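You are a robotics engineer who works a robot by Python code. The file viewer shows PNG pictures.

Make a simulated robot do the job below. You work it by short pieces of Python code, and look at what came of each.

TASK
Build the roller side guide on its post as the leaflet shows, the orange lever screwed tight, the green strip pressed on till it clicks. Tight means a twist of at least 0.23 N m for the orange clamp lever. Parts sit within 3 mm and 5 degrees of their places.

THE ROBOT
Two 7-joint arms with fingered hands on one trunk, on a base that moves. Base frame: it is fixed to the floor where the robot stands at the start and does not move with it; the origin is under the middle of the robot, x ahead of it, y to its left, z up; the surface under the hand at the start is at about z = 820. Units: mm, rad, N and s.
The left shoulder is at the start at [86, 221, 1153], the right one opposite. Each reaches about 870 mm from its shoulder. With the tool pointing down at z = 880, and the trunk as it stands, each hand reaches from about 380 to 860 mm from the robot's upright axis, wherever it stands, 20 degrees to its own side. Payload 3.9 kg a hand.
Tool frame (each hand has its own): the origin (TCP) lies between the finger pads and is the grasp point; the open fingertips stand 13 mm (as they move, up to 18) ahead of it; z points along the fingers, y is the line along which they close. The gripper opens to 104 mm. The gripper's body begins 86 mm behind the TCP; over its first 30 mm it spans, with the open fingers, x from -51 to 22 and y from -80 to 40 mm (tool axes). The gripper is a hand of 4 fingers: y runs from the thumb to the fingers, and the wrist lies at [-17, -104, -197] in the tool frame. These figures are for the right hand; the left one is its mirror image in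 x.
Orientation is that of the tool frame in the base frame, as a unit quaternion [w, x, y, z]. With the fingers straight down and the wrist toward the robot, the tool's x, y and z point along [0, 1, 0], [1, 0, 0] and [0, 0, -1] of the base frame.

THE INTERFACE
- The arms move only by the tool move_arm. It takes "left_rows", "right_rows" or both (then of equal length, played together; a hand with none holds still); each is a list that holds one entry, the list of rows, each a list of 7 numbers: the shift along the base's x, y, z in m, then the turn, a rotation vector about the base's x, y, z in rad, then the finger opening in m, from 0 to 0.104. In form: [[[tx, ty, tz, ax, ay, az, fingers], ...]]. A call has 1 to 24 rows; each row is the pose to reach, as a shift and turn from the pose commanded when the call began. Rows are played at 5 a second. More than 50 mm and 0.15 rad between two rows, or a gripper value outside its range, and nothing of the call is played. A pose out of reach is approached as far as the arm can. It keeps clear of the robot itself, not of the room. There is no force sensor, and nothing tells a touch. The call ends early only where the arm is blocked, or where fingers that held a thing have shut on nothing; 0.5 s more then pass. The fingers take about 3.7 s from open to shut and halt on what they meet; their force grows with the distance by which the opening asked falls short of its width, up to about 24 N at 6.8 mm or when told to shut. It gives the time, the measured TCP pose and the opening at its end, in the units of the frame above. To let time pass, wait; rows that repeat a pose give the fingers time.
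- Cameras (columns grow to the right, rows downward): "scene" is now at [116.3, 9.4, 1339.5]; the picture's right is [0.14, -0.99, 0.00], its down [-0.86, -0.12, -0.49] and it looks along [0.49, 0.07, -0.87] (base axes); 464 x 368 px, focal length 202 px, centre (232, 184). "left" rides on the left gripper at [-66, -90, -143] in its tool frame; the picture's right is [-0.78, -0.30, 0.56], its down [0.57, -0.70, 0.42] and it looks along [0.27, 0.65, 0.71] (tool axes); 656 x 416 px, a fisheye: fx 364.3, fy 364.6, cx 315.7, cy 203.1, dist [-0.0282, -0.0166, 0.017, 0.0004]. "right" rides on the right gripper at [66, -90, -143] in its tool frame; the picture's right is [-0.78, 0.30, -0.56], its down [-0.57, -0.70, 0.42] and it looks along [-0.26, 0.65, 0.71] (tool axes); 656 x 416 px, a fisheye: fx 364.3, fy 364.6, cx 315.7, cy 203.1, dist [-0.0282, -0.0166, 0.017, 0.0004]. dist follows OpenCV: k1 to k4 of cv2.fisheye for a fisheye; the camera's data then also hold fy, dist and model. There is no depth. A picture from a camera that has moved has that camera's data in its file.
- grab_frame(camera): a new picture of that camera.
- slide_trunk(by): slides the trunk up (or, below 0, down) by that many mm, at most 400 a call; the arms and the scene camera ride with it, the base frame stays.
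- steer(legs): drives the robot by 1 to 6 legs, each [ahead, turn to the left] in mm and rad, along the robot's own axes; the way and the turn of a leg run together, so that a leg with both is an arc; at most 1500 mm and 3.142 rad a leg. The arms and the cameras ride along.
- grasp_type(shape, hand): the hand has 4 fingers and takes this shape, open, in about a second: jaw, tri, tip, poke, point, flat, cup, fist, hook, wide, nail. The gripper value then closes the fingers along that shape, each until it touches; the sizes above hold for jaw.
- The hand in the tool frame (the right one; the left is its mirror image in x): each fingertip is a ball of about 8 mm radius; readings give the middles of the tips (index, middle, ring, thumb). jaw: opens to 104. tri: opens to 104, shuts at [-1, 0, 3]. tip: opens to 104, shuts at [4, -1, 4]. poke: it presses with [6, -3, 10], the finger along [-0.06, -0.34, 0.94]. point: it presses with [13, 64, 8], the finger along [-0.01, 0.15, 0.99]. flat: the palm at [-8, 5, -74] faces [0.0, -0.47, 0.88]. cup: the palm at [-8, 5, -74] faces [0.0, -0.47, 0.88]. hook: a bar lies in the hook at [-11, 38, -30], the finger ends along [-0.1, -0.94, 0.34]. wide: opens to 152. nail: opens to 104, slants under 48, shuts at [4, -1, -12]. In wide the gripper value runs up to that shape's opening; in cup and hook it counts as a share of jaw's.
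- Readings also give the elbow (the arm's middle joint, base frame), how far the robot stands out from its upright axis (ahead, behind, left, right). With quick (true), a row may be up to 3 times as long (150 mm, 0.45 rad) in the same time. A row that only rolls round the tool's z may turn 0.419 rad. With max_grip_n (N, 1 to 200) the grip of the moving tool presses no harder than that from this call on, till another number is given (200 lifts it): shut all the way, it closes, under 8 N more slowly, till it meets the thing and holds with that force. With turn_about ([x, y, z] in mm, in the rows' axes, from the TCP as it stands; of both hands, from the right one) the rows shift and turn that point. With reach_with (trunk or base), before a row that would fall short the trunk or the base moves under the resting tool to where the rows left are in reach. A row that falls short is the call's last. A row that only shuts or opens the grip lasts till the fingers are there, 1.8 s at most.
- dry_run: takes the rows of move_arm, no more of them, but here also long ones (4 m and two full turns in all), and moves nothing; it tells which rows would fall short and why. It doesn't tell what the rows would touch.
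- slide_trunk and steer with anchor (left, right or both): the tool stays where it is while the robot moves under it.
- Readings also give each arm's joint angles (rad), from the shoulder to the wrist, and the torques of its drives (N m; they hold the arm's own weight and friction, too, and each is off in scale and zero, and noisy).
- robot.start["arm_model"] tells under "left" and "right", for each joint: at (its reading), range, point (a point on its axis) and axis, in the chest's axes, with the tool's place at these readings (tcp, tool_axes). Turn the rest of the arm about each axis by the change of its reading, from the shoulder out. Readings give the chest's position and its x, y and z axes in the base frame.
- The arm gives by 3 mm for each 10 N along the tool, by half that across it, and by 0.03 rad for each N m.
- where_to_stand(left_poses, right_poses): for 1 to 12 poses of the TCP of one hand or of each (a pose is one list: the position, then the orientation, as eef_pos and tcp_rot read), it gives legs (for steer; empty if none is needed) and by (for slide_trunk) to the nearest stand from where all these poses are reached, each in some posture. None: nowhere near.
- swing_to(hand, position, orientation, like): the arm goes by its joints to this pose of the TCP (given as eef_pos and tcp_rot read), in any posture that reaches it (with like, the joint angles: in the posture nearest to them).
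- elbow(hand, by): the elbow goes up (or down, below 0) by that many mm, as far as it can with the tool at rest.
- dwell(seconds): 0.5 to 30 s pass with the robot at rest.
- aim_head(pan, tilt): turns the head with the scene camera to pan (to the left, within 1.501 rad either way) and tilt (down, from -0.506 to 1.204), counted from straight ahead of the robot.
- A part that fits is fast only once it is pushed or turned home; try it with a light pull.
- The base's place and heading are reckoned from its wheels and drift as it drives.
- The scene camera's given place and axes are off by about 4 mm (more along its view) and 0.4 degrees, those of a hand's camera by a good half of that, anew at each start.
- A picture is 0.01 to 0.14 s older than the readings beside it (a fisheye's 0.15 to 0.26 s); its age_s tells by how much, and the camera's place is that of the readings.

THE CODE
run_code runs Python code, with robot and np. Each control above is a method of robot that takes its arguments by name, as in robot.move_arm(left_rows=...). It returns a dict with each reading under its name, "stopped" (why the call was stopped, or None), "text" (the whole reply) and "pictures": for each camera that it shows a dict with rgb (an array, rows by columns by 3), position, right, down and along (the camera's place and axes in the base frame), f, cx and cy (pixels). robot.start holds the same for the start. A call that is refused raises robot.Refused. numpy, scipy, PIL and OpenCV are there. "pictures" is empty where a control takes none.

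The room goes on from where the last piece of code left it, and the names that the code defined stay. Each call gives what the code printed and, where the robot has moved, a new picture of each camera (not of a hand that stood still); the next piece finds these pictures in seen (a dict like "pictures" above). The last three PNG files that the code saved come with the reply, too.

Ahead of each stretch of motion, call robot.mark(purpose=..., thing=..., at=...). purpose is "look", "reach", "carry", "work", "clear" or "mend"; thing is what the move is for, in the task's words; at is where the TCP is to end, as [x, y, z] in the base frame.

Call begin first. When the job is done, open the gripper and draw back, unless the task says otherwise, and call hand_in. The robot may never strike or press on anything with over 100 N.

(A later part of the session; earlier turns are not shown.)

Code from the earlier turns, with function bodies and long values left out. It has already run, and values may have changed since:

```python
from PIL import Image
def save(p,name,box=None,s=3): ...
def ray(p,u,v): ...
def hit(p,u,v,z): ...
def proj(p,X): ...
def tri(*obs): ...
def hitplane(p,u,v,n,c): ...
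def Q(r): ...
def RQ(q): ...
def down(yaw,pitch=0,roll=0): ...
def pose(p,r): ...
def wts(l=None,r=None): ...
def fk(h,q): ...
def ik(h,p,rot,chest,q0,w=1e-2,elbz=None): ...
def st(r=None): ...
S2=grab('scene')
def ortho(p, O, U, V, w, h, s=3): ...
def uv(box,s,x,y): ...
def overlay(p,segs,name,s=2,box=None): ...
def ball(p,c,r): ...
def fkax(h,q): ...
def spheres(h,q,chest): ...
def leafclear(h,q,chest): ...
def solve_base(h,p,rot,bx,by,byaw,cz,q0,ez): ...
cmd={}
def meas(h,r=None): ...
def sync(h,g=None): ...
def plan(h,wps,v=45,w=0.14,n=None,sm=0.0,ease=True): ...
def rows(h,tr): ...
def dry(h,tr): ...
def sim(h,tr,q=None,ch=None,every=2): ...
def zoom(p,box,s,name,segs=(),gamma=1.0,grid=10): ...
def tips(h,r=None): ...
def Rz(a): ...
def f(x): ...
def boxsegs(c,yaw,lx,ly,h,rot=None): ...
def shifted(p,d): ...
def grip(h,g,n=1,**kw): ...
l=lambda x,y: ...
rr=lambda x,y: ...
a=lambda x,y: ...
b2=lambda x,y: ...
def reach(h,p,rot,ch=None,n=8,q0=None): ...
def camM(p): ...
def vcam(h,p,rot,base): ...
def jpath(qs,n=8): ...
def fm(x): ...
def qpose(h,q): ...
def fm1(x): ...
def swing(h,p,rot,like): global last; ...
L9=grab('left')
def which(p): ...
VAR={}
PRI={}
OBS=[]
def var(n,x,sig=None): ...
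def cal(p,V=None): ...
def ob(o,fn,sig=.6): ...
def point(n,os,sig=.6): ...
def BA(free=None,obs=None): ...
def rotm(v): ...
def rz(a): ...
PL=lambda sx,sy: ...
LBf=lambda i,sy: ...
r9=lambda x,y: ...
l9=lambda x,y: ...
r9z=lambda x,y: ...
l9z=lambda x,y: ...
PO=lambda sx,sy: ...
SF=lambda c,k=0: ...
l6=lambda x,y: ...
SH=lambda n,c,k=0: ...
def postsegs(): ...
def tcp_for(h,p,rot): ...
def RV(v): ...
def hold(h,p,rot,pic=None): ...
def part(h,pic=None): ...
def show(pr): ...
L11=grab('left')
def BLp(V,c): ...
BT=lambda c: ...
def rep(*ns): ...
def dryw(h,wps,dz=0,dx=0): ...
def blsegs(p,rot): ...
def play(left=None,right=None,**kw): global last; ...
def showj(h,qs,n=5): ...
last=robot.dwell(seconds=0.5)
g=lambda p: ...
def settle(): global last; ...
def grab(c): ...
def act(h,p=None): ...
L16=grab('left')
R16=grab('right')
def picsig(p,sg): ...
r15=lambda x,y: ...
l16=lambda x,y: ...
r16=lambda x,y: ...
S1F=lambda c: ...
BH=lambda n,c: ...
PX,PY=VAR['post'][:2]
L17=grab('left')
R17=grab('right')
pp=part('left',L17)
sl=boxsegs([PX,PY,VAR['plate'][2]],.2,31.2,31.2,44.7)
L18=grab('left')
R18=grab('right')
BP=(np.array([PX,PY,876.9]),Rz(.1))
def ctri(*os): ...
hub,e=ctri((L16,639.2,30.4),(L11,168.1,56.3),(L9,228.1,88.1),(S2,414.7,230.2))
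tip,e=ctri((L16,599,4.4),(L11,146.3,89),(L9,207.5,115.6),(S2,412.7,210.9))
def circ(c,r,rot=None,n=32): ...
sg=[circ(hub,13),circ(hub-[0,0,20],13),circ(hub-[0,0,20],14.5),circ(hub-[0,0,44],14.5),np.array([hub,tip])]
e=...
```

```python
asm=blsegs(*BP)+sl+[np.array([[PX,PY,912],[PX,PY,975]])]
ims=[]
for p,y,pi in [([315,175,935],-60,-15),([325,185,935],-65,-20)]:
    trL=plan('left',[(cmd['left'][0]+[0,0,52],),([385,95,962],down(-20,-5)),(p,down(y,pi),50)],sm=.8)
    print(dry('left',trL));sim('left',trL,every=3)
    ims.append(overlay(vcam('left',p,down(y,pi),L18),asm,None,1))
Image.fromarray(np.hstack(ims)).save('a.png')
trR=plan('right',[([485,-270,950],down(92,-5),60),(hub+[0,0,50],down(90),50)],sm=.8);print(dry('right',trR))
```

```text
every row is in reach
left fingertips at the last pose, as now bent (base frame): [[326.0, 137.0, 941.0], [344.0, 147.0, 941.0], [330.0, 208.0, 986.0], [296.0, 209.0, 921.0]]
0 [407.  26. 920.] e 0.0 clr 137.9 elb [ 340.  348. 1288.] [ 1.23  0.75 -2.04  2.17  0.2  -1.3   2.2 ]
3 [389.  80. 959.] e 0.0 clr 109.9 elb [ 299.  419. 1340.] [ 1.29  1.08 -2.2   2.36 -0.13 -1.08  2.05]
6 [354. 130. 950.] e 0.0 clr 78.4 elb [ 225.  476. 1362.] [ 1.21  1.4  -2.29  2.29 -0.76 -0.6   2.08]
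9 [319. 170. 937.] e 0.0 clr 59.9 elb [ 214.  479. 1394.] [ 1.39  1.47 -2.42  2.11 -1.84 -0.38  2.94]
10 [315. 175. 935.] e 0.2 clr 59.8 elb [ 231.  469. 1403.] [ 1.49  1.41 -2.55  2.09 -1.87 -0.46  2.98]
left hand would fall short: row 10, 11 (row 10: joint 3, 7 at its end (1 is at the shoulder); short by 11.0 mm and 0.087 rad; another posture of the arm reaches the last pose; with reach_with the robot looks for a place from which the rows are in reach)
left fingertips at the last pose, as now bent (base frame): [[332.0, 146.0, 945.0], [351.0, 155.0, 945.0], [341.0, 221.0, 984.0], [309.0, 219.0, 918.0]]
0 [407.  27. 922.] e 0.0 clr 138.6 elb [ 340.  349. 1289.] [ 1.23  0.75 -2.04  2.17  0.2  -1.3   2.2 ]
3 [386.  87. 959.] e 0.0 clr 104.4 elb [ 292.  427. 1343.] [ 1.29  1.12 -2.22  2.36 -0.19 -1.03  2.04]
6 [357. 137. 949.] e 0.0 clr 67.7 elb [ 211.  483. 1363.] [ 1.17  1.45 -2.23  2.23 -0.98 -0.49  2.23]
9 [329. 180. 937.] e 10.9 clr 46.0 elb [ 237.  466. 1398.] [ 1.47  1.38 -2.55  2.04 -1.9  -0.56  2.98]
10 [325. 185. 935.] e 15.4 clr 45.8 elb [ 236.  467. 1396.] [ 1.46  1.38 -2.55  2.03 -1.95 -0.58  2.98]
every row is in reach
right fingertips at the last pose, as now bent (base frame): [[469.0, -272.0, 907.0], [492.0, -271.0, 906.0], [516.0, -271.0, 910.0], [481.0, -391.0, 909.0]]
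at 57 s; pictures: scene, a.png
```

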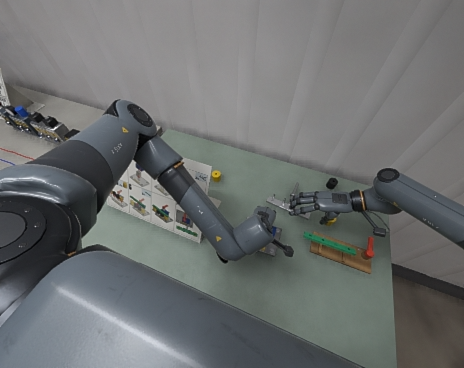

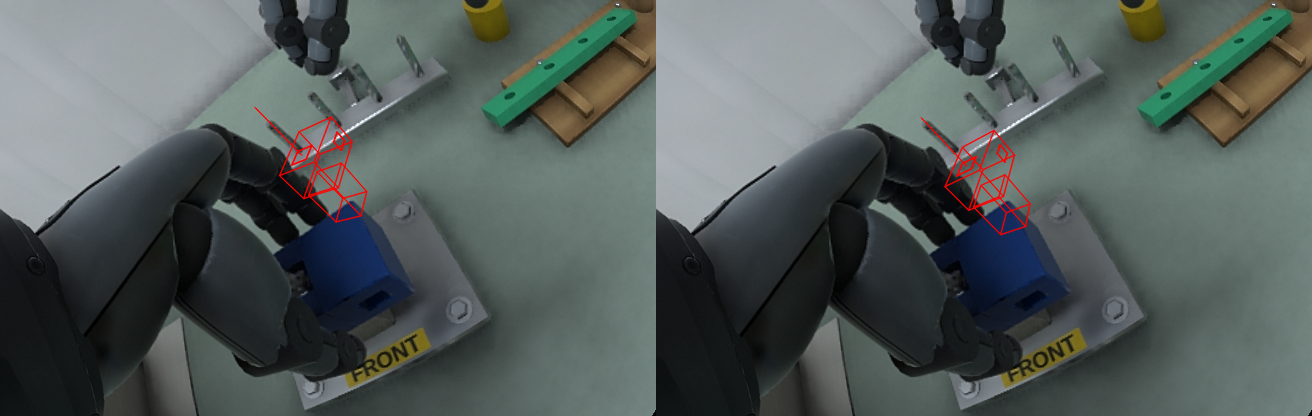

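```python
last=robot.grasp_type(shape='tri',hand='right')
trL=plan('left',[(cmd['left'][0]+[0,0,52],),([380,95,960],down(-15,-3)),([300,175,925],down(-42,-6),50)],sm=.8)
d1=dry('left',trL);print(d1);sim('left',trL,every=30)
trR=plan('right',[([485,-270,950],down(92,-5),60),(hub+[0,0,45],down(90),50)],sm=.8,n=len(trL));d2=dry('right',trR);print(d2)
if d1.startswith('every') and d2.startswith('every'):
    robot.mark(purpose='reach',thing='orange clamp lever',at=(hub+[0,0,-4]).tolist())
    play(left=trL,right=trR);settle()
    L19=grab('left');R19=grab('right')
    sg=[circ(hub,12),circ(hub-[0,0,14],12),circ(hub-[0,0,14],14),circ(hub-[0,0,35],14),np.array([hub,tip])]
    zoom(cal(R19),(190,180,400,370),5,'a.png',sg,gamma=.7)
    zoom(cal(L19),(290,30,480,200),6,'b.png',blsegs(*BP)+sl,gamma=.7)
```

```text
every row is in reach
left fingertips at the last pose, as now bent (base frame): [[322.0, 141.0, 925.0], [336.0, 157.0, 925.0], [311.0, 206.0, 978.0], [270.0, 202.0, 918.0]]
0 [406.  27. 921.] e 0.0 clr 138.6 elb [ 340.  349. 1289.] [ 1.23  0.76 -2.04  2.17  0.19 -1.3   2.2 ]
7 [300. 175. 925.] e 0.0 clr 51.3 elb [ 189.  492. 1370.] [ 1.16  1.52 -2.38  2.26 -1.03 -0.5   2.16]
every row is in reach
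right fingertips at the last pose, as now bent (base frame): [[469.0, -272.0, 902.0], [492.0, -271.0, 901.0], [511.0, -338.0, 953.0], [481.0, -391.0, 904.0]]
left at [298.34 175.85 925.4 ] err [-1.66  0.85  0.4 ] read err [-2.1  0.5  0.6] [ 0.18  0.14 -0.02] gap 49.3 t 60.2 q [0.934, 1.578, -2.149, 2.278, -0.997, -0.447, 2.049]
right at [ 480.86 -330.74  905.05] err [ 0.27 -0.04 -0.34] read err [-0.09 -0.1   0.01] [ 0.01 -0.08 -0.14] gap 67.7 t 60.2 q [0.799, 1.319, -1.278, 1.545, 2.241, -0.92, -1.595]
at 61 s; pictures: scene, right, left, a.png, b.png
```

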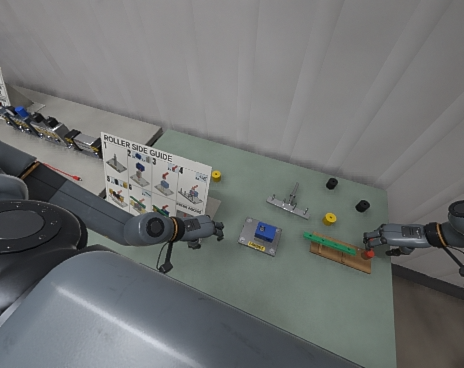

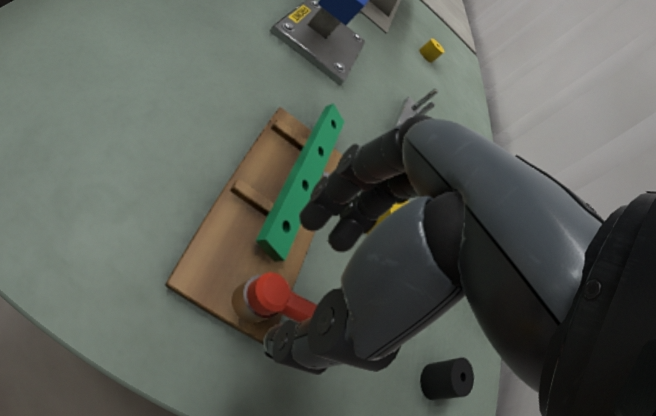

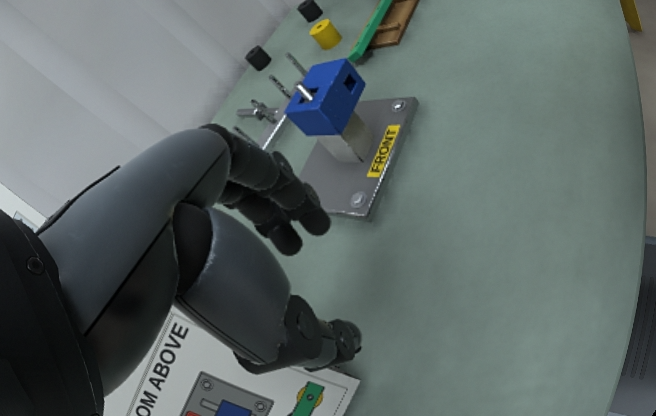

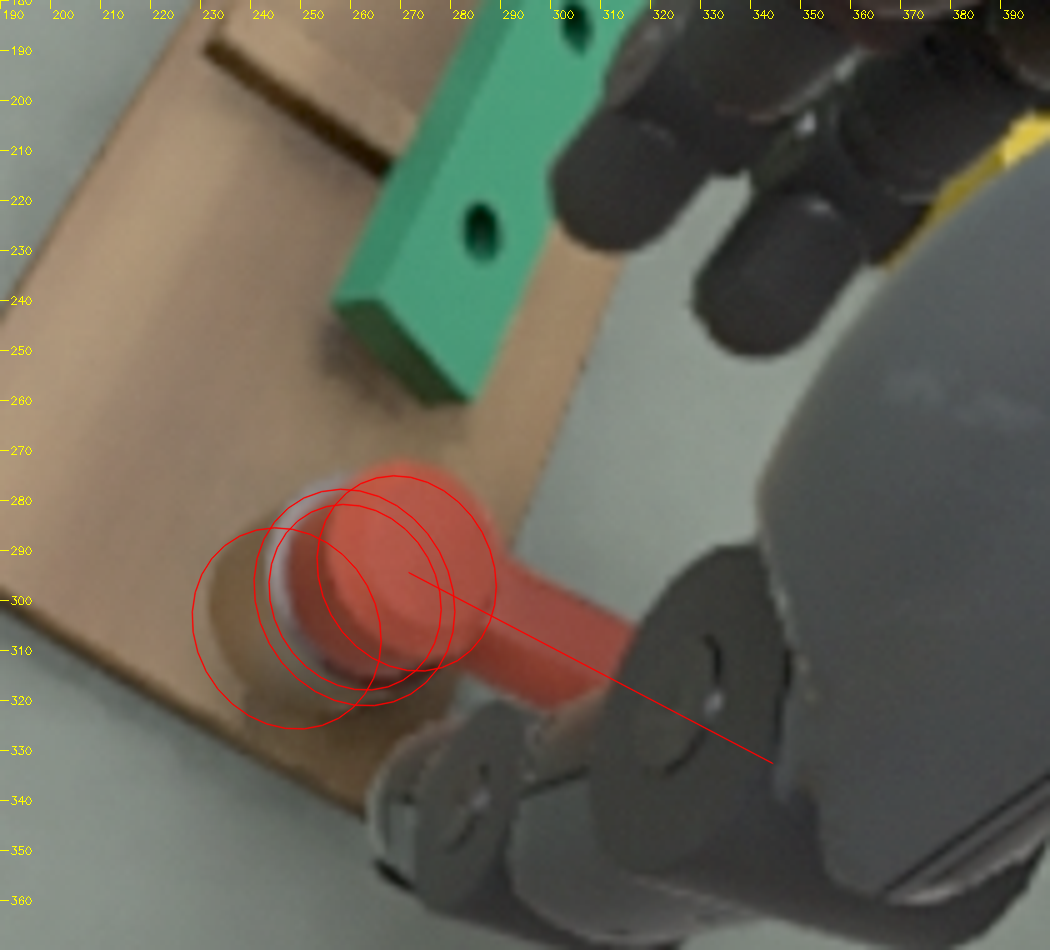

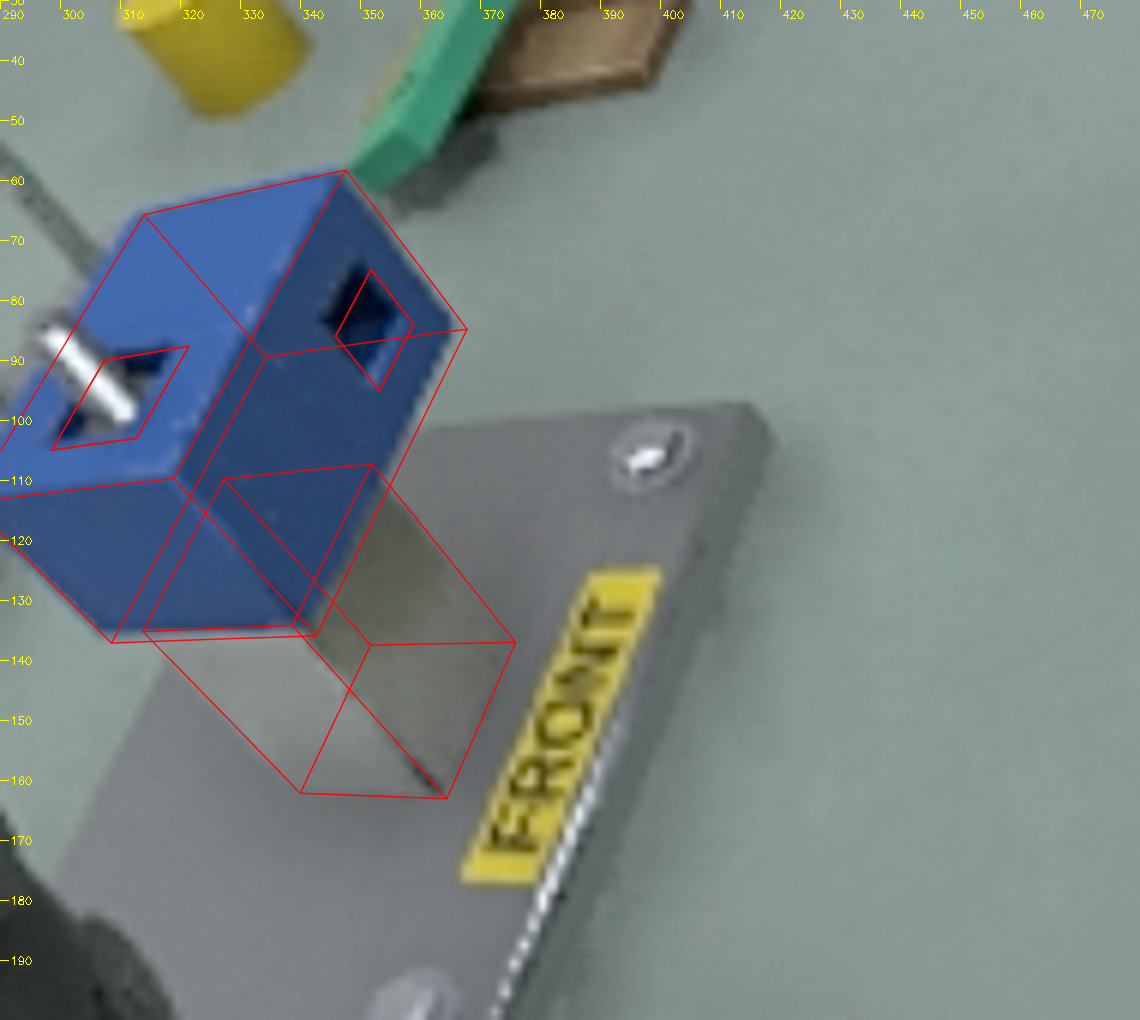

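```python
Image.fromarray(np.hstack([zoom(R19,(250,95,355,270),5,None,gamma=.8),zoom(L16,(490,50,645,225),5,None,gamma=.8)])).save('a.png')
zoom(R18,(115,338,215,416),8,'b.png',gamma=.8)
zoom(L19,(130,300,370,416),5,'c.png',gamma=.8)
print(last['right_finger_gap'],last['right_fingertips'])
```

```text
44.8 [[9.5, 28.4, 3.5], [-11.7, 28.6, 3.3], [-29.4, -7.5, -56.4], [0.4, -29.9, 2.4]]
at 61 s; pictures: a.png, b.png, c.png
```

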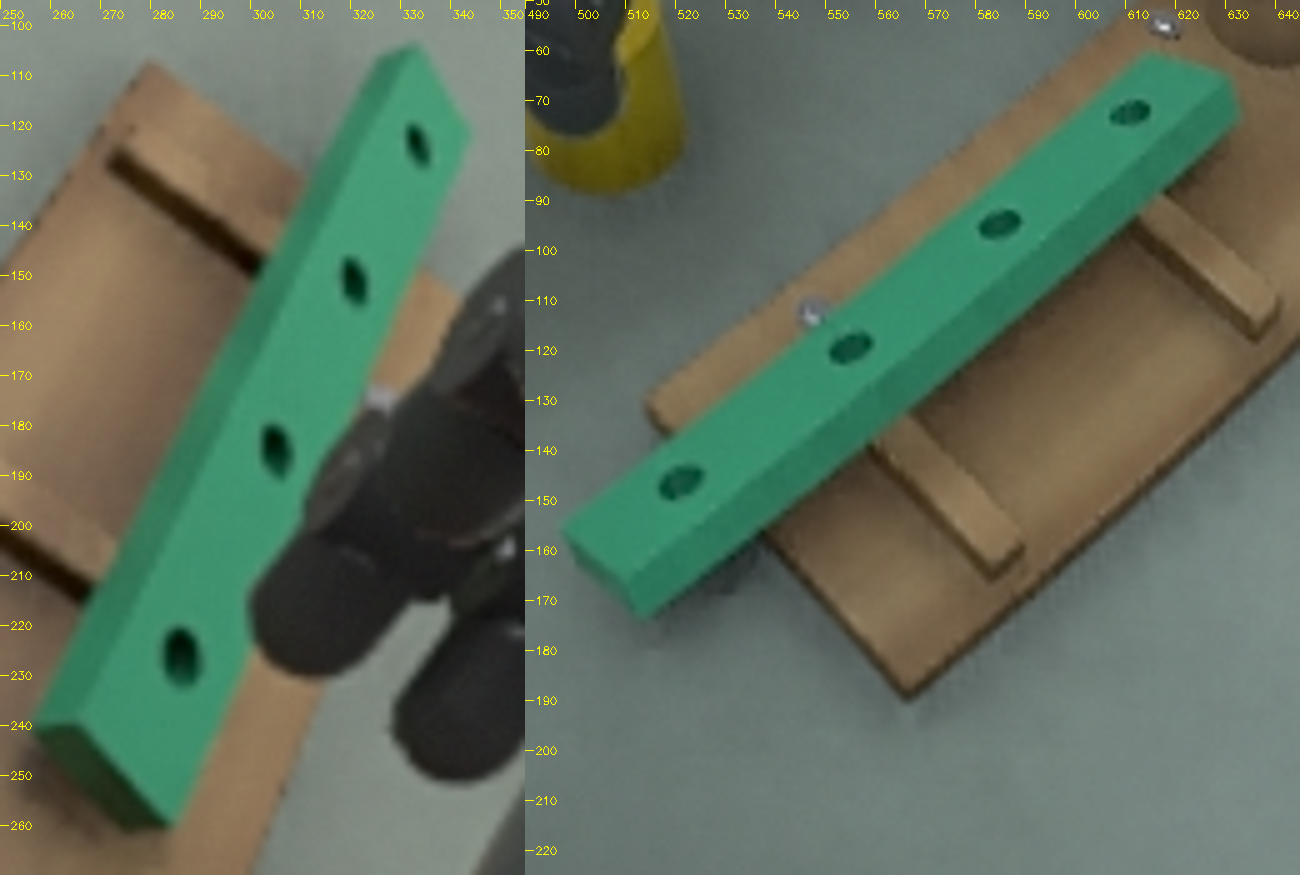

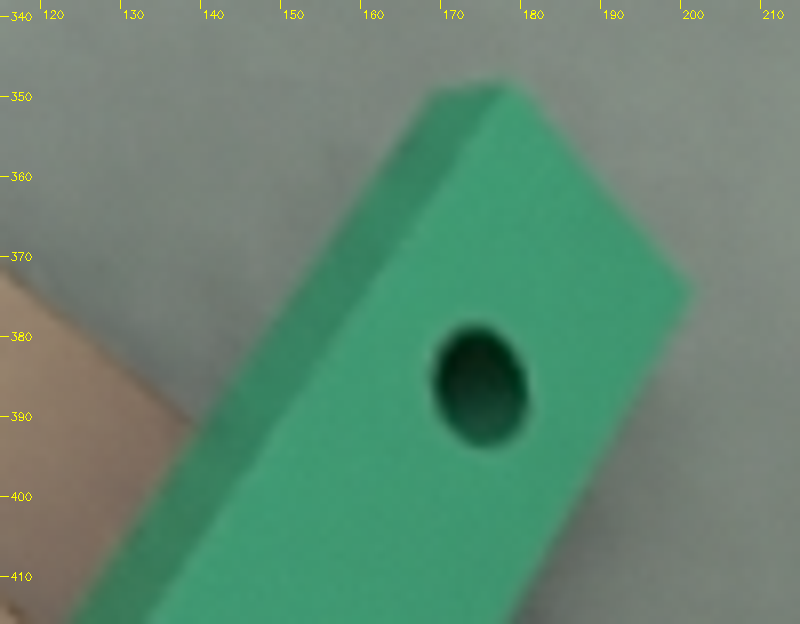

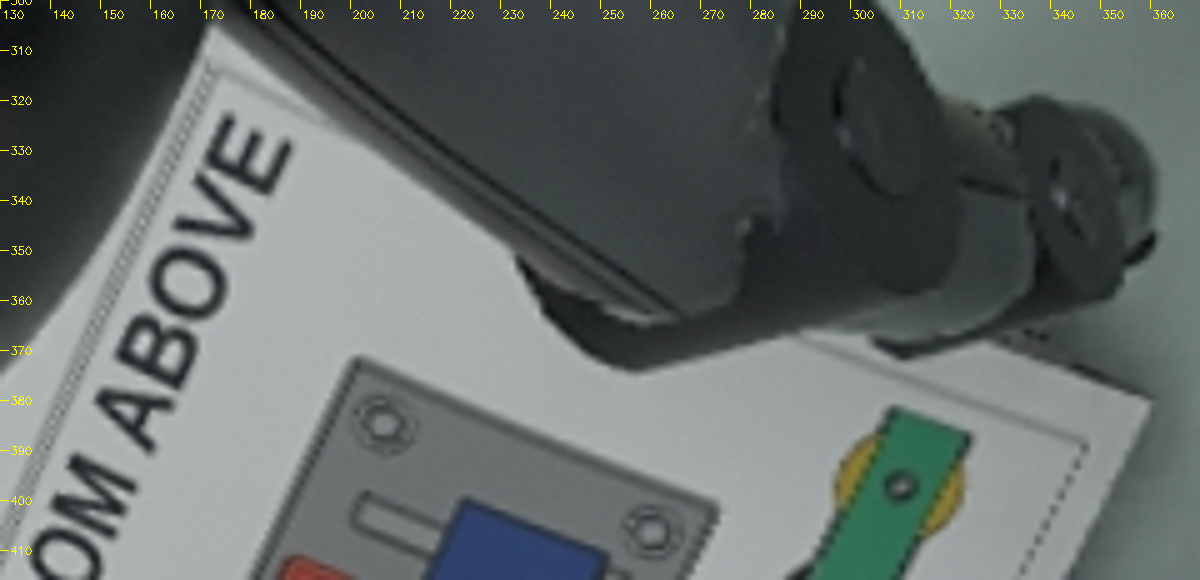

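```python
var('st0',[472,-200,836,0]);var('std',[20,175,10,21,64])
def STp(V,c):
    d=V['std']
    if c[0]=='h': return np.array([0,[d[4],d[3],-d[3],-d[4]][c[1]],d[2]])
    return np.array([c[0]*d[0]/2,c[1]*d[1]/2,c[2]*d[2]])
ST0=lambda c:(lambda V:V['st0'][:3]+rz(V['st0'][3])@STp(V,c))
r19=lambda x,y:(R19,*uv((250,95),5,x,y));l16b=lambda x,y:(L16,*uv((490,50),5,x-525,y));r18=lambda x,y:(R16,*uv((115,338),8,x,y))
for o,c in [(r19(418,146),('h',0)),(r19(354,281),('h',1)),(r19(277,451),('h',2)),(r19(182,657),('h',3)),(r19(417,41),(-1,1,1)),(r19(473,132),(1,1,1)),(r19(78,722),(-1,-1,1)),(r19(174,827),(1,-1,1)),(r19(31,729),(-1,-1,0)),(r19(124,832),(1,-1,0)),
  (l16b(681,482),('h',0)),(l16b(850,347),('h',1)),(l16b(999,224),('h',2)),(l16b(1130,112),('h',3)),(l16b(561,530),(1,1,1)),(l16b(625,581),(-1,1,1)),(l16b(641,623),(-1,1,0)),(l16b(1150,50),(1,-1,1)),(l16b(1229,76),(-1,-1,1)),(l16b(1242,117),(-1,-1,0)),
  (r18(481,386),('h',0)),(r18(514,78),(-1,1,1)),(r18(696,290),(1,1,1)),(r18(434,92),(-1,1,0))]: ob(o,ST0(c),.4 if c[0]=='h' else .6)
point('hub',[(L16,639.2,30.4),(L11,168.1,56.3),(L9,228.1,88.1),(S2,414.7,230.2),(R19,*uv((190,180),5,411,554))])
l19=lambda x,y:(L19,*uv((290,30),6,x,y))
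for o,c in [(l19(590,570),(1,-1)),(l19(663,567),(0,-1)),(l19(458,881),(1,1)),(l19(534,883),(0,1))]: ob(o,LBf(*c),.5)
ob(l19(748,402),PL(-1,-1));ob(l19(52,322),lambda V:np.r_[V['post'][:2],V['post'][3]],.8)
var('bs',[PX,PY,877,0,0,0],[1,1,2,.5,.5,2])
for o,c in [(l19(341,167),(-1,-1,1)),(l19(455,323),(-1,-1,0)),(l19(139,209),(1,-1,1)),(l19(170,473),(-1,1,1)),(l19(306,630),(-1,1,0)),(l19(104,636),(1,1,0)),(l19(360,259),('r',-1,1)),(l19(321,322),('r',1,1)),(l19(370,381),('r',1,-1)),(l19(406,316),('r',-1,-1))]: ob(o,BH('bs',c))
r18b=lambda x,y:(R16,*uv((160,70),4,x-720,y))
for o,c in [(r18b(887,253),(-1,-1,1)),(r18b(802,391),(-1,-1,0)),(r18b(966,536),(1,-1,0)),(r18b(1022,191),(-1,1,1)),(r18b(1167,317),(1,1,1))]: ob(o,BH('bs',c))
sd=BA();rep('left','right','table','plate','post','bld','rodh','bs','st0','std','hub');PX,PY=VAR['post'][:2]
print([ST0(c)(VAR) for c in [(-1,-1,1),(1,-1,1)]])
```

```text
rms [('l', 0.7), ('r', 0.7), ('s', 0.6), ('s', 0.5), ('r', 1.0), ('l', 0.8), ('l', 0.8), ('l', 0.7), ('l', 0.9), ('l', 1.1), ('r', 0.1), ('l', 0.5), ('l', 0.5), ('r', 2.1), ('l', 1.7), ('l', 0.4), ('l', 0.4), ('r', 3.6), ('l', 0.6)]
left [ 1.09 -1.65 -1.87 -0.06  0.01  0.05] [0.67 0.64 0.87 0.09 0.07 0.06]
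right [-1.99 -0.22  0.81 -0.29  0.13 -0.13] [0.84 0.99 0.81 0.11 0.09 0.07]
table [818.78] [0.97]
plate [415.4   30.76 832.14   0.04 106.92 136.73] [0.35 0.34 0.92 0.11 0.35 0.44]
post [404.74  30.63  15.91 928.29] [0.41 0.47 0.48 0.98]
bld [ 21.42  17.63 -43.66  34.96  17.82] [0.09 0.19 0.22 0.23 0.18]
rodh [-27.96  17.01  14.    12.75] [0.26 0.42 0.39 0.58]
bs [404.86  30.15 877.56   0.02  -0.28   0.1 ] [0.42 0.46 0.93 0.29 0.33 0.33]
st0 [ 476.39 -204.11  832.07   -0.09] [0.49 0.52 1.42 0.13]
std [ 20.3  175.12  10.    22.01  65.81] [0.65 0.73 0.91 0.25 0.27]
hub [ 479.49 -328.96  861.19] [0.65 0.74 1.22]
[array([ 466.11, -291.65,  842.07]), array([ 486.41, -291.68,  842.07])]
at 61 s; pictures: none, as the robot has not moved
```

```python
def resid(th=1.5):
    for i,(p,fn,u,sg) in enumerate(OBS):
        e=proj(cal(p),fn(VAR))[0]-u
        if np.linalg.norm(e)>th: print(i,p['cam'],u,e,fn(VAR))
resid()
for a_,b_ in [(r19(418,146),l16b(681,482)),(r19(354,281),l16b(850,347)),(r19(277,451),l16b(999,224)),(r19(182,657),l16b(1130,112))]: print(ctri(a_,b_))
```

```text
4 right [220.25 292.  ] [-0.11 -2.78] [468.91 -37.57 832.14]
42 left [435. 246.] [-1.43  0.77] [651.84 530.36 818.78]
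57 left [314.5  256.25] [-1.25 -0.92] [642.58 527.72 863.47]
170 right [333.4 103.2] [-1.68  3.08] [ 466.38 -116.53  842.07]
171 right [344.6 121.4] [ 2.36 -2.6 ] [ 486.68 -116.56  842.07]
172 right [265.6 239.4] [-2.73  1.92] [ 466.11 -291.65  842.07]
173 right [284.8 260.4] [ 1.85 -3.  ] [ 486.41 -291.68  842.07]
174 right [256.2 240.8] [0.29 5.32] [ 466.11 -291.65  832.07]
175 right [274.8 261.4] [4.86 0.23] [ 486.41 -291.68  832.07]
180 left [497.2 156. ] [-0.59 -3.08] [ 486.68 -116.56  842.07]
181 left [510.  166.2] [0.   1.89] [ 466.38 -116.53  842.07]
182 left [513.2 174.6] [-1.77 -0.65] [ 466.38 -116.53  832.07]
183 left [615.  60.] [ 0.43 -3.1 ] [ 486.41 -291.68  842.07]
184 left [630.8  65.2] [-0.6   2.48] [ 466.11 -291.65  842.07]
185 left [633.4  73.4] [-3.79  1.4 ] [ 466.11 -291.65  832.07]
187 right [179.25 347.75] [-2.22  3.  ] [ 466.38 -116.53  842.07]
188 right [202.   374.25] [ 1.27 -3.55] [ 486.68 -116.56  842.07]
189 right [169.25 349.5 ] [2.22 6.95] [ 466.38 -116.53  832.07]
(array([ 476.56, -138.16,  841.83]), [0.2, 0.2])
(array([ 476.48, -181.93,  842.06]), [0.2, 0.2])
(array([ 476.79, -225.86,  841.77]), [0.1, 0.1])
(array([ 476.7 , -269.92,  841.93]), [0.2, 0.2])
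at 61 s; pictures: none, as the robot has not moved
```

```python
def BA(free=None,obs=None,it=6,quiet=False):
    obs=obs or OBS;names=free or list(VAR);idx=np.cumsum([0]+[len(VAR[n]) for n in names])
    def un(x): V=dict(VAR);V.update({n:x[a:b] for n,a,b in zip(names,idx,idx[1:])});return V
    grp={}
    for o in obs: grp.setdefault(id(o[0]),[]).append(o)
    GW={k:np.array([np.eye(2)/o[3] if np.isscalar(o[3]) else o[3] for o in g]) for k,g in grp.items()}
    def f(x):
        V=un(x);E=[]
        for k,g in grp.items(): E.append(np.einsum('nij,nj->ni',GW[k],proj(cal(g[0][0],V),[o[1](V) for o in g])-[o[2] for o in g]).ravel())
        return np.concatenate(E+[(V[n]-PRI[n][0])/PRI[n][1] for n in names])
    x=np.concatenate([VAR[n] for n in names])
    for i in range(it):
        r0=f(x)
        if i<3: J=np.array([(f(x+1e-3*e)-r0)/1e-3 for e in np.eye(len(x))]).T
        w=(1+(r0/2)**2)**-.25 if i>0 else np.ones_like(r0)
        x=x-np.linalg.lstsq(J*w[:,None],r0*w,rcond=None)[0]
    VAR.update(un(x.copy()));r0=f(x);sd=np.sqrt(np.diag(np.linalg.inv(J.T@J)));k=0
    if not quiet: print('rms',[ (g[0][0]['cam'][0],round(float(np.sqrt(np.mean(r0[k:(k:=k+2*len(g))]**2))),1)) for g in grp.values()])
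    return {n:sd[a:b] for n,a,b in zip(names,idx,idx[1:])}
sd=BA();rep('left','right','table','plate','post','bld','rodh','bs','st0','std','hub');PX,PY=VAR['post'][:2]
print([ST0(c)(VAR) for c in [(-1,-1,1),(1,-1,1)]]);resid()
```

```text
rms [('l', 0.7), ('r', 0.7), ('s', 0.6), ('s', 0.5), ('r', 1.0), ('l', 0.8), ('l', 0.8), ('l', 0.7), ('l', 0.9), ('l', 1.1), ('r', 0.1), ('l', 0.5), ('l', 0.5), ('r', 2.0), ('l', 1.7), ('l', 0.4), ('l', 0.4), ('r', 3.6), ('l', 0.6)]
left [ 1.08 -1.66 -1.89 -0.06  0.01  0.05] [0.62 0.59 0.81 0.08 0.07 0.06]
right [-1.97 -0.21  0.78 -0.29  0.13 -0.13] [0.76 0.9  0.73 0.1  0.08 0.06]
table [818.79] [0.91]
plate [415.4   30.76 832.15   0.04 106.93 136.73] [0.33 0.32 0.86 0.1  0.32 0.4 ]
post [404.74  30.63  15.91 928.31] [0.39 0.45 0.48 0.91]
bld [ 21.42  17.63 -43.66  34.97  17.82] [0.08 0.18 0.22 0.22 0.18]
rodh [-27.96  17.01  14.    12.75] [0.25 0.4  0.37 0.55]
bs [404.86  30.15 877.57   0.02  -0.29   0.1 ] [0.4  0.44 0.87 0.29 0.32 0.31]
st0 [ 476.38 -204.11  832.3    -0.09] [0.44 0.49 1.05 0.1 ]
std [ 20.44 175.19   9.81  22.01  65.8 ] [0.26 0.47 0.41 0.23 0.23]
hub [ 479.48 -328.96  861.21] [0.61 0.71 1.12]
[array([ 466.03, -291.69,  842.11]), array([ 486.47, -291.72,  842.11])]
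4 right [220.25 292.  ] [-0.11 -2.77] [468.92 -37.57 832.15]
42 left [435. 246.] [-1.43  0.77] [651.85 530.37 818.79]
57 left [314.5  256.25] [-1.24 -0.92] [642.58 527.72 863.48]
170 right [333.4 103.2] [-1.73  3.02] [ 466.29 -116.49  842.11]
171 right [344.6 121.4] [ 2.42 -2.58] [ 486.73 -116.52  842.11]
172 right [265.6 239.4] [-2.84  1.9 ] [ 466.03 -291.69  842.11]
173 right [284.8 260.4] [ 1.91 -2.91] [ 486.47 -291.72  842.11]
174 right [256.2 240.8] [0.31 5.21] [ 466.03 -291.69  832.3 ]
175 right [274.8 261.4] [5.04 0.24] [ 486.47 -291.72  832.3 ]
180 left [497.2 156. ] [-0.67 -3.09] [ 486.73 -116.52  842.11]
181 left [510.  166.2] [0.02 1.97] [ 466.29 -116.49  842.11]
182 left [513.2 174.6] [-1.78 -0.68] [ 466.29 -116.49  832.3 ]
183 left [615.  60.] [ 0.4  -3.15] [ 486.47 -291.72  842.11]
184 left [630.8  65.2] [-0.53  2.5 ] [ 466.03 -291.69  842.11]
185 left [633.4  73.4] [-3.7   1.29] [ 466.03 -291.69  832.3 ]
187 right [179.25 347.75] [-2.3   2.83] [ 466.29 -116.49  842.11]
188 right [202.   374.25] [ 1.37 -3.58] [ 486.73 -116.52  842.11]
189 right [169.25 349.5 ] [2.25 6.68] [ 466.29 -116.49  832.3 ]
at 61 s; pictures: none, as the robot has not moved
```

```python
var('st0',[476,-204,833,0,10,0])
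cs=[('h',0),('h',1),('h',2),('h',3),(-1,1,1),(1,1,1),(-1,-1,1),(1,-1,1),(-1,-1,0),(1,-1,0),('h',0),('h',1),('h',2),('h',3),(1,1,1),(-1,1,1),(-1,1,0),(1,-1,1),(-1,-1,1),(-1,-1,0),('h',0),(-1,1,1),(1,1,1),(-1,1,0)]
STH=lambda n,c:(lambda V:V[n][:3]+rotm(V[n][3:])@STp(V,c))
for i,c in enumerate(cs): o=OBS[166+i];OBS[166+i]=(o[0],STH('st0',c),o[2],o[3])
sd=BA();rep('left','right','table','plate','post','bs','st0','std','hub');PX,PY=VAR['post'][:2];resid()
print([STH('st0',c)(VAR) for c in [(-1,-1,1),(1,-1,1),(1,-1,0),(-1,-1,0)]])
print('tray',ctri(r19(152,60),l16b(908,690)), 'rail end',ctri(r19(112,146),l16b(1024,540)))
print([hit(cal(L16),*l16b(*u)[1:],824) for u in [(648,397),(908,690)]])
Image.fromarray(np.hstack([zoom(L18,(470,0,656,160),4,None,gamma=.6),zoom(L19,(335,0,425,80),6,None,gamma=.6).repeat(1,0)[:480].tolist()+[[[0,0,0]]*540]*160]).astype('uint8')).save('a.png')
```

```text
rms [('l', 0.7), ('r', 0.7), ('s', 0.6), ('s', 0.5), ('r', 1.0), ('l', 0.8), ('l', 0.8), ('l', 0.7), ('l', 0.9), ('l', 1.1), ('r', 0.2), ('l', 0.5), ('l', 0.5), ('r', 0.5), ('l', 0.5), ('l', 0.4), ('l', 0.4), ('r', 0.4), ('l', 0.6)]
left [ 0.92 -1.56 -1.62 -0.08  0.04  0.01] [0.64 0.59 0.83 0.08 0.07 0.06]
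right [-2.   -0.06  1.18 -0.32  0.13 -0.04] [0.77 0.92 0.74 0.1  0.08 0.06]
table [818.96] [0.92]
plate [415.45  30.85 832.04   0.02 106.89 136.66] [0.33 0.32 0.87 0.1  0.32 0.4 ]
post [404.86  30.73  15.93 928.12] [0.39 0.45 0.48 0.92]
bs [404.96  30.27 877.4   -0.01  -0.24   0.06] [0.4  0.44 0.88 0.29 0.32 0.31]
st0 [ 473.34 -203.98  832.59   -0.07   22.41    0.06] [0.46 0.5  1.06 0.16 0.84 0.13]
std [ 23.47 175.58   9.56  22.01  65.92] [0.33 0.47 0.31 0.23 0.23]
hub [ 479.75 -328.97  860.85] [0.62 0.72 1.17]
4 right [220.25 292.  ] [ 0.02 -2.9 ] [468.92 -37.46 832.04]
42 left [435. 246.] [-1.45  0.77] [651.54 530.21 818.96]
57 left [314.5  256.25] [-1.25 -0.92] [642.28 527.56 863.6 ]
[array([ 466.25, -291.76,  845.98]), array([ 487.94, -291.74,  837.03]), array([ 484.3 , -291.75,  828.2 ]), array([ 462.6 , -291.77,  837.15])]
tray (array([ 426.01, -149.04,  826.08]), [0.2, 0.2]) rail end (array([ 429.43, -182.92,  833.21]), [0.6, 0.6])
[array([ 506.87, -151.58,  824.  ]), array([ 426.54, -149.81,  824.  ])]
at 61 s; pictures: a.png
```

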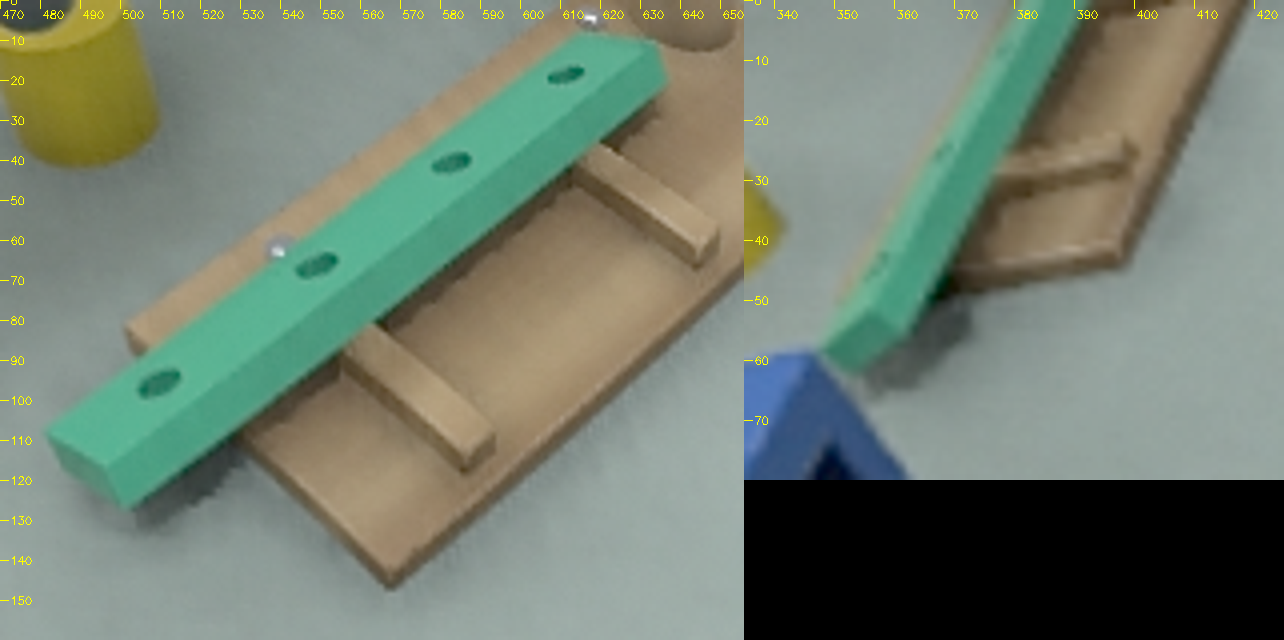

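```python
hub=VAR['hub'].copy();rg=down(93);pg=np.r_[hub[:2],853.3]-rg.apply([-.8,.3,3.3])
if play(right=plan('right',[(pg+[0,0,25],rg,38),(pg,rg,38)],v=18)):
    grip('right',0,max_grip_n=20);print(last['right_fingertips']);settle()
    R20=grab('right')
    def levsegs(p,rot): # p: bottom centre
        c=lambda z:p+rot.apply([0,0,z]);return [circ(c(35),11.7,rot),circ(c(21),11.7,rot),circ(c(21),13.7,rot),circ(c(0),13.7,rot),np.array([c(28),p+rot.apply([57,0,37])])]
    zoom(cal(R20),(230,190,400,350),6,'a.png',levsegs(hub-[0,0,35],Rz(0)),gamma=.7)
```

```text
right at [ 478.35 -329.43  856.38] err [-0.61 -0.12 -0.22] read err [-0.17  0.41 -0.5 ] [ 0.05 -0.    0.06] gap 35.9 t 62.3 q [0.777, 1.196, -1.311, 1.395, 2.244, -0.93, -1.719]
right at [ 478.62 -329.61  856.76] err [-0.35 -0.3   0.16] read err [ 0.03 -1.19 -0.9 ] [ 0.04 -0.01 -0.04] gap 15.3 t 63.8 q [0.777, 1.197, -1.311, 1.396, 2.244, -0.93, -1.717]
[[7.9, 13.6, 3.7], [-10.8, 14.6, 3.6], [-30.3, -6.8, -57.2], [-0.4, -17.2, 2.3]]
at 64 s; pictures: scene, right, a.png
```

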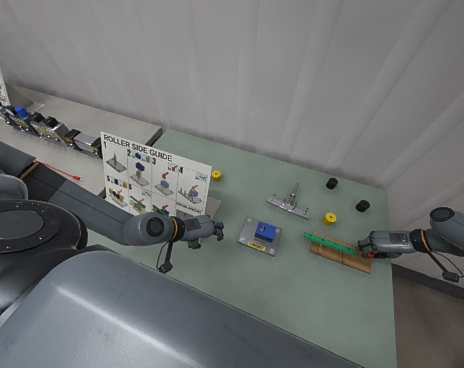

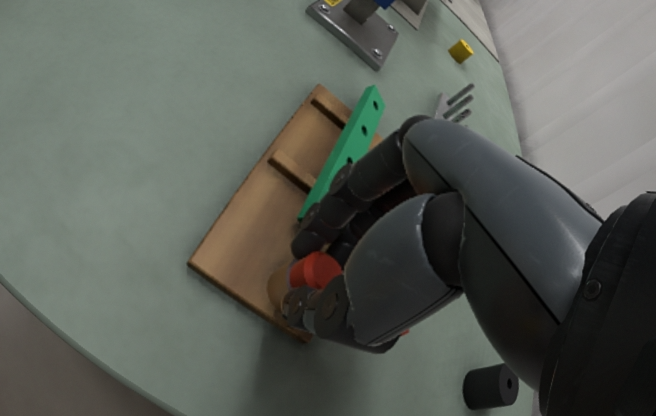

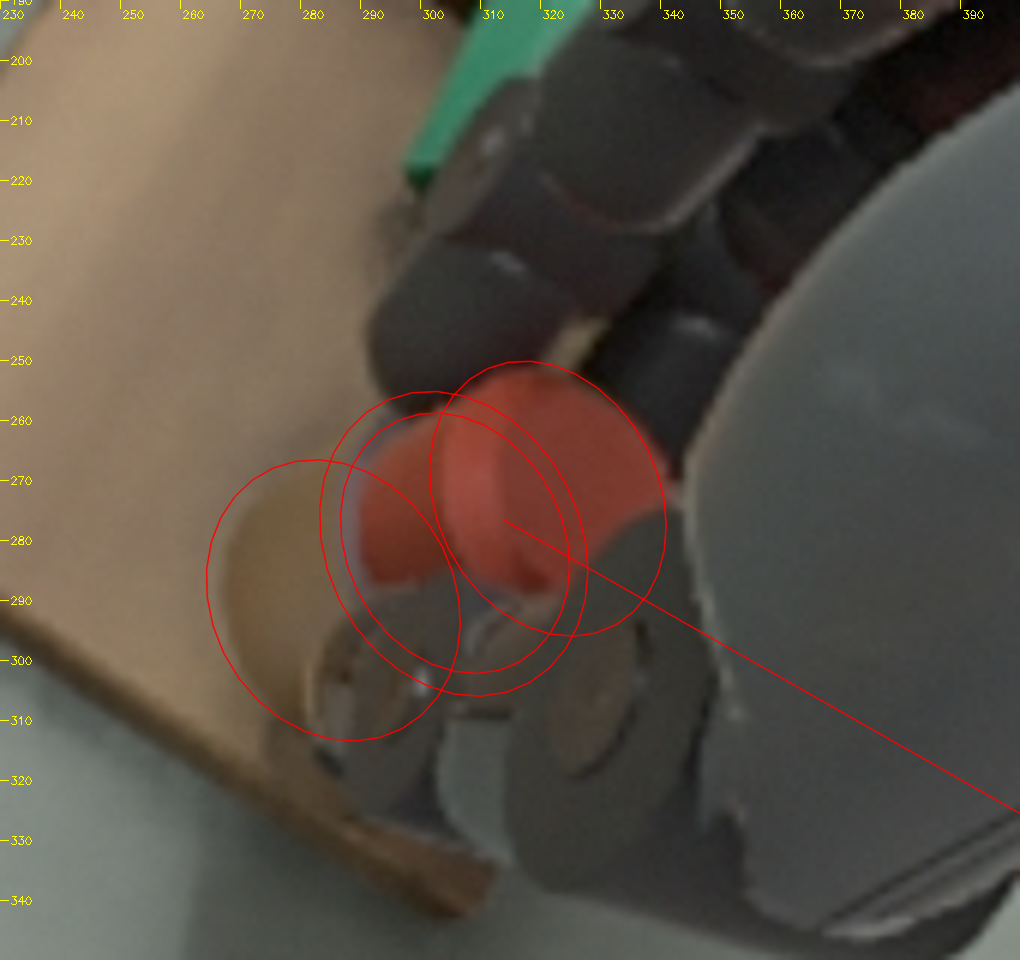

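```python
hold('right',hub-[0,0,34],Rz(0),R20)
for y0 in (200,180,160,140):
    W=[(pg+[0,0,60],rg),([440,-120,1000],down((y0+93)/2)),([PX,PY,975],down(y0)),([PX,PY,950],down(y0))]+[([PX,PY,950],down(y)) for y in range(y0-20,-70,-20)]
    print(y0,list(range(y0-20,-70,-20)),dryw('right',W))
```

```text
200 [180, 160, 140, 120, 100, 80, 60, 40, 20, 0, -20, -40, -60] right hand would fall short: row 18 (row 18: the arm would meet the robot's body; short by 1.0 mm and 0.14 rad; another posture of the arm reaches the last pose; with rea
180 [160, 140, 120, 100, 80, 60, 40, 20, 0, -20, -40, -60] right hand would fall short: row 17 (row 17: the arm would meet the robot's body; short by 0.0 mm and 0.14 rad; another posture of the arm reaches the last pose; with rea
160 [140, 120, 100, 80, 60, 40, 20, 0, -20, -40, -60] right hand would fall short: row 16 (row 16: the arm would meet the robot's body; short by 1.0 mm and 0.14 rad; another posture of the arm reaches the last pose; with rea
140 [120, 100, 80, 60, 40, 20, 0, -20, -40, -60] right hand would fall short: row 15 (row 15: the arm would meet the robot's body; short by 0.0 mm and 0.14 rad; another posture of the arm reaches the last pose; with rea
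at 64 s; pictures: scene
```

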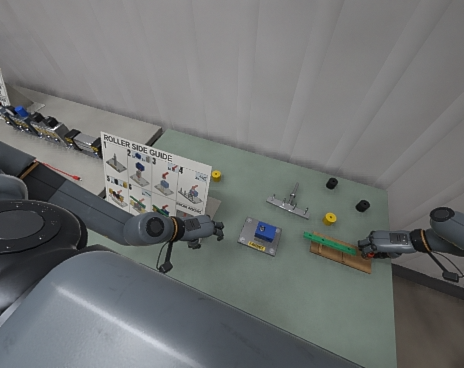

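```python
robot.mark(purpose='carry',thing='orange clamp lever',at=[PX,PY,952])
tr=plan('right',[(pg+[0,0,55],),([440,-130,985],down(140)),tcp_for('right',[PX,PY-12,952],Rz(82)),tcp_for('right',[PX,PY,941],Rz(87))],sm=.8)
d=dry('right',tr);print(d)
if d.startswith('every'):
    play(right=tr);settle()
    R21=grab('right');L21=grab('left');pp=part('right',R21);print(show(pp),last['right_fingertips'],last['right_joint torques'])
    BP=(VAR['bs'][:3].copy(),RV(VAR['bs'][3:]));stud=[circ([PX,PY,928.1],4)]
    zoom(cal(R21),(190,190,400,370),5,'a.png',levsegs(*pp)+blsegs(*BP)+stud,gamma=.7)
    Image.fromarray(np.hstack([zoom(cal(L21),(215,20,330,130),6,None,sg,gamma=.6) for sg in ([],levsegs(*pp)+blsegs(*BP)+stud)])).save('b.png')
```

```text
every row is in reach
right fingertips at the last pose, as now bent (base frame): [[392.0, 22.0, 967.0], [391.0, 41.0, 967.0], [413.0, 60.0, 1033.0], [423.0, 30.0, 969.0]]
right at [404.87  29.7  970.6 ] err [-0.62  0.15 -0.23] read err [-0.69  0.35 -0.93] [ 0.22 -0.18 -0.17] gap 15.9 t 67.8 q [1.257, 0.447, -1.431, 1.557, 1.948, -1.515, -1.857]
(array([404.33,  31.3 , 940.97]), array([ 0.12, -0.31, 86.82])) [[7.9, 13.6, 3.7], [-10.8, 14.6, 3.6], [-29.5, -4.6, -65.7], [-0.6, -16.5, 1.4]] [16.87, 3.0, 7.96, 1.92, 0.03, -0.32, -0.01]
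at 68 s; pictures: scene, right, a.png, b.png
```

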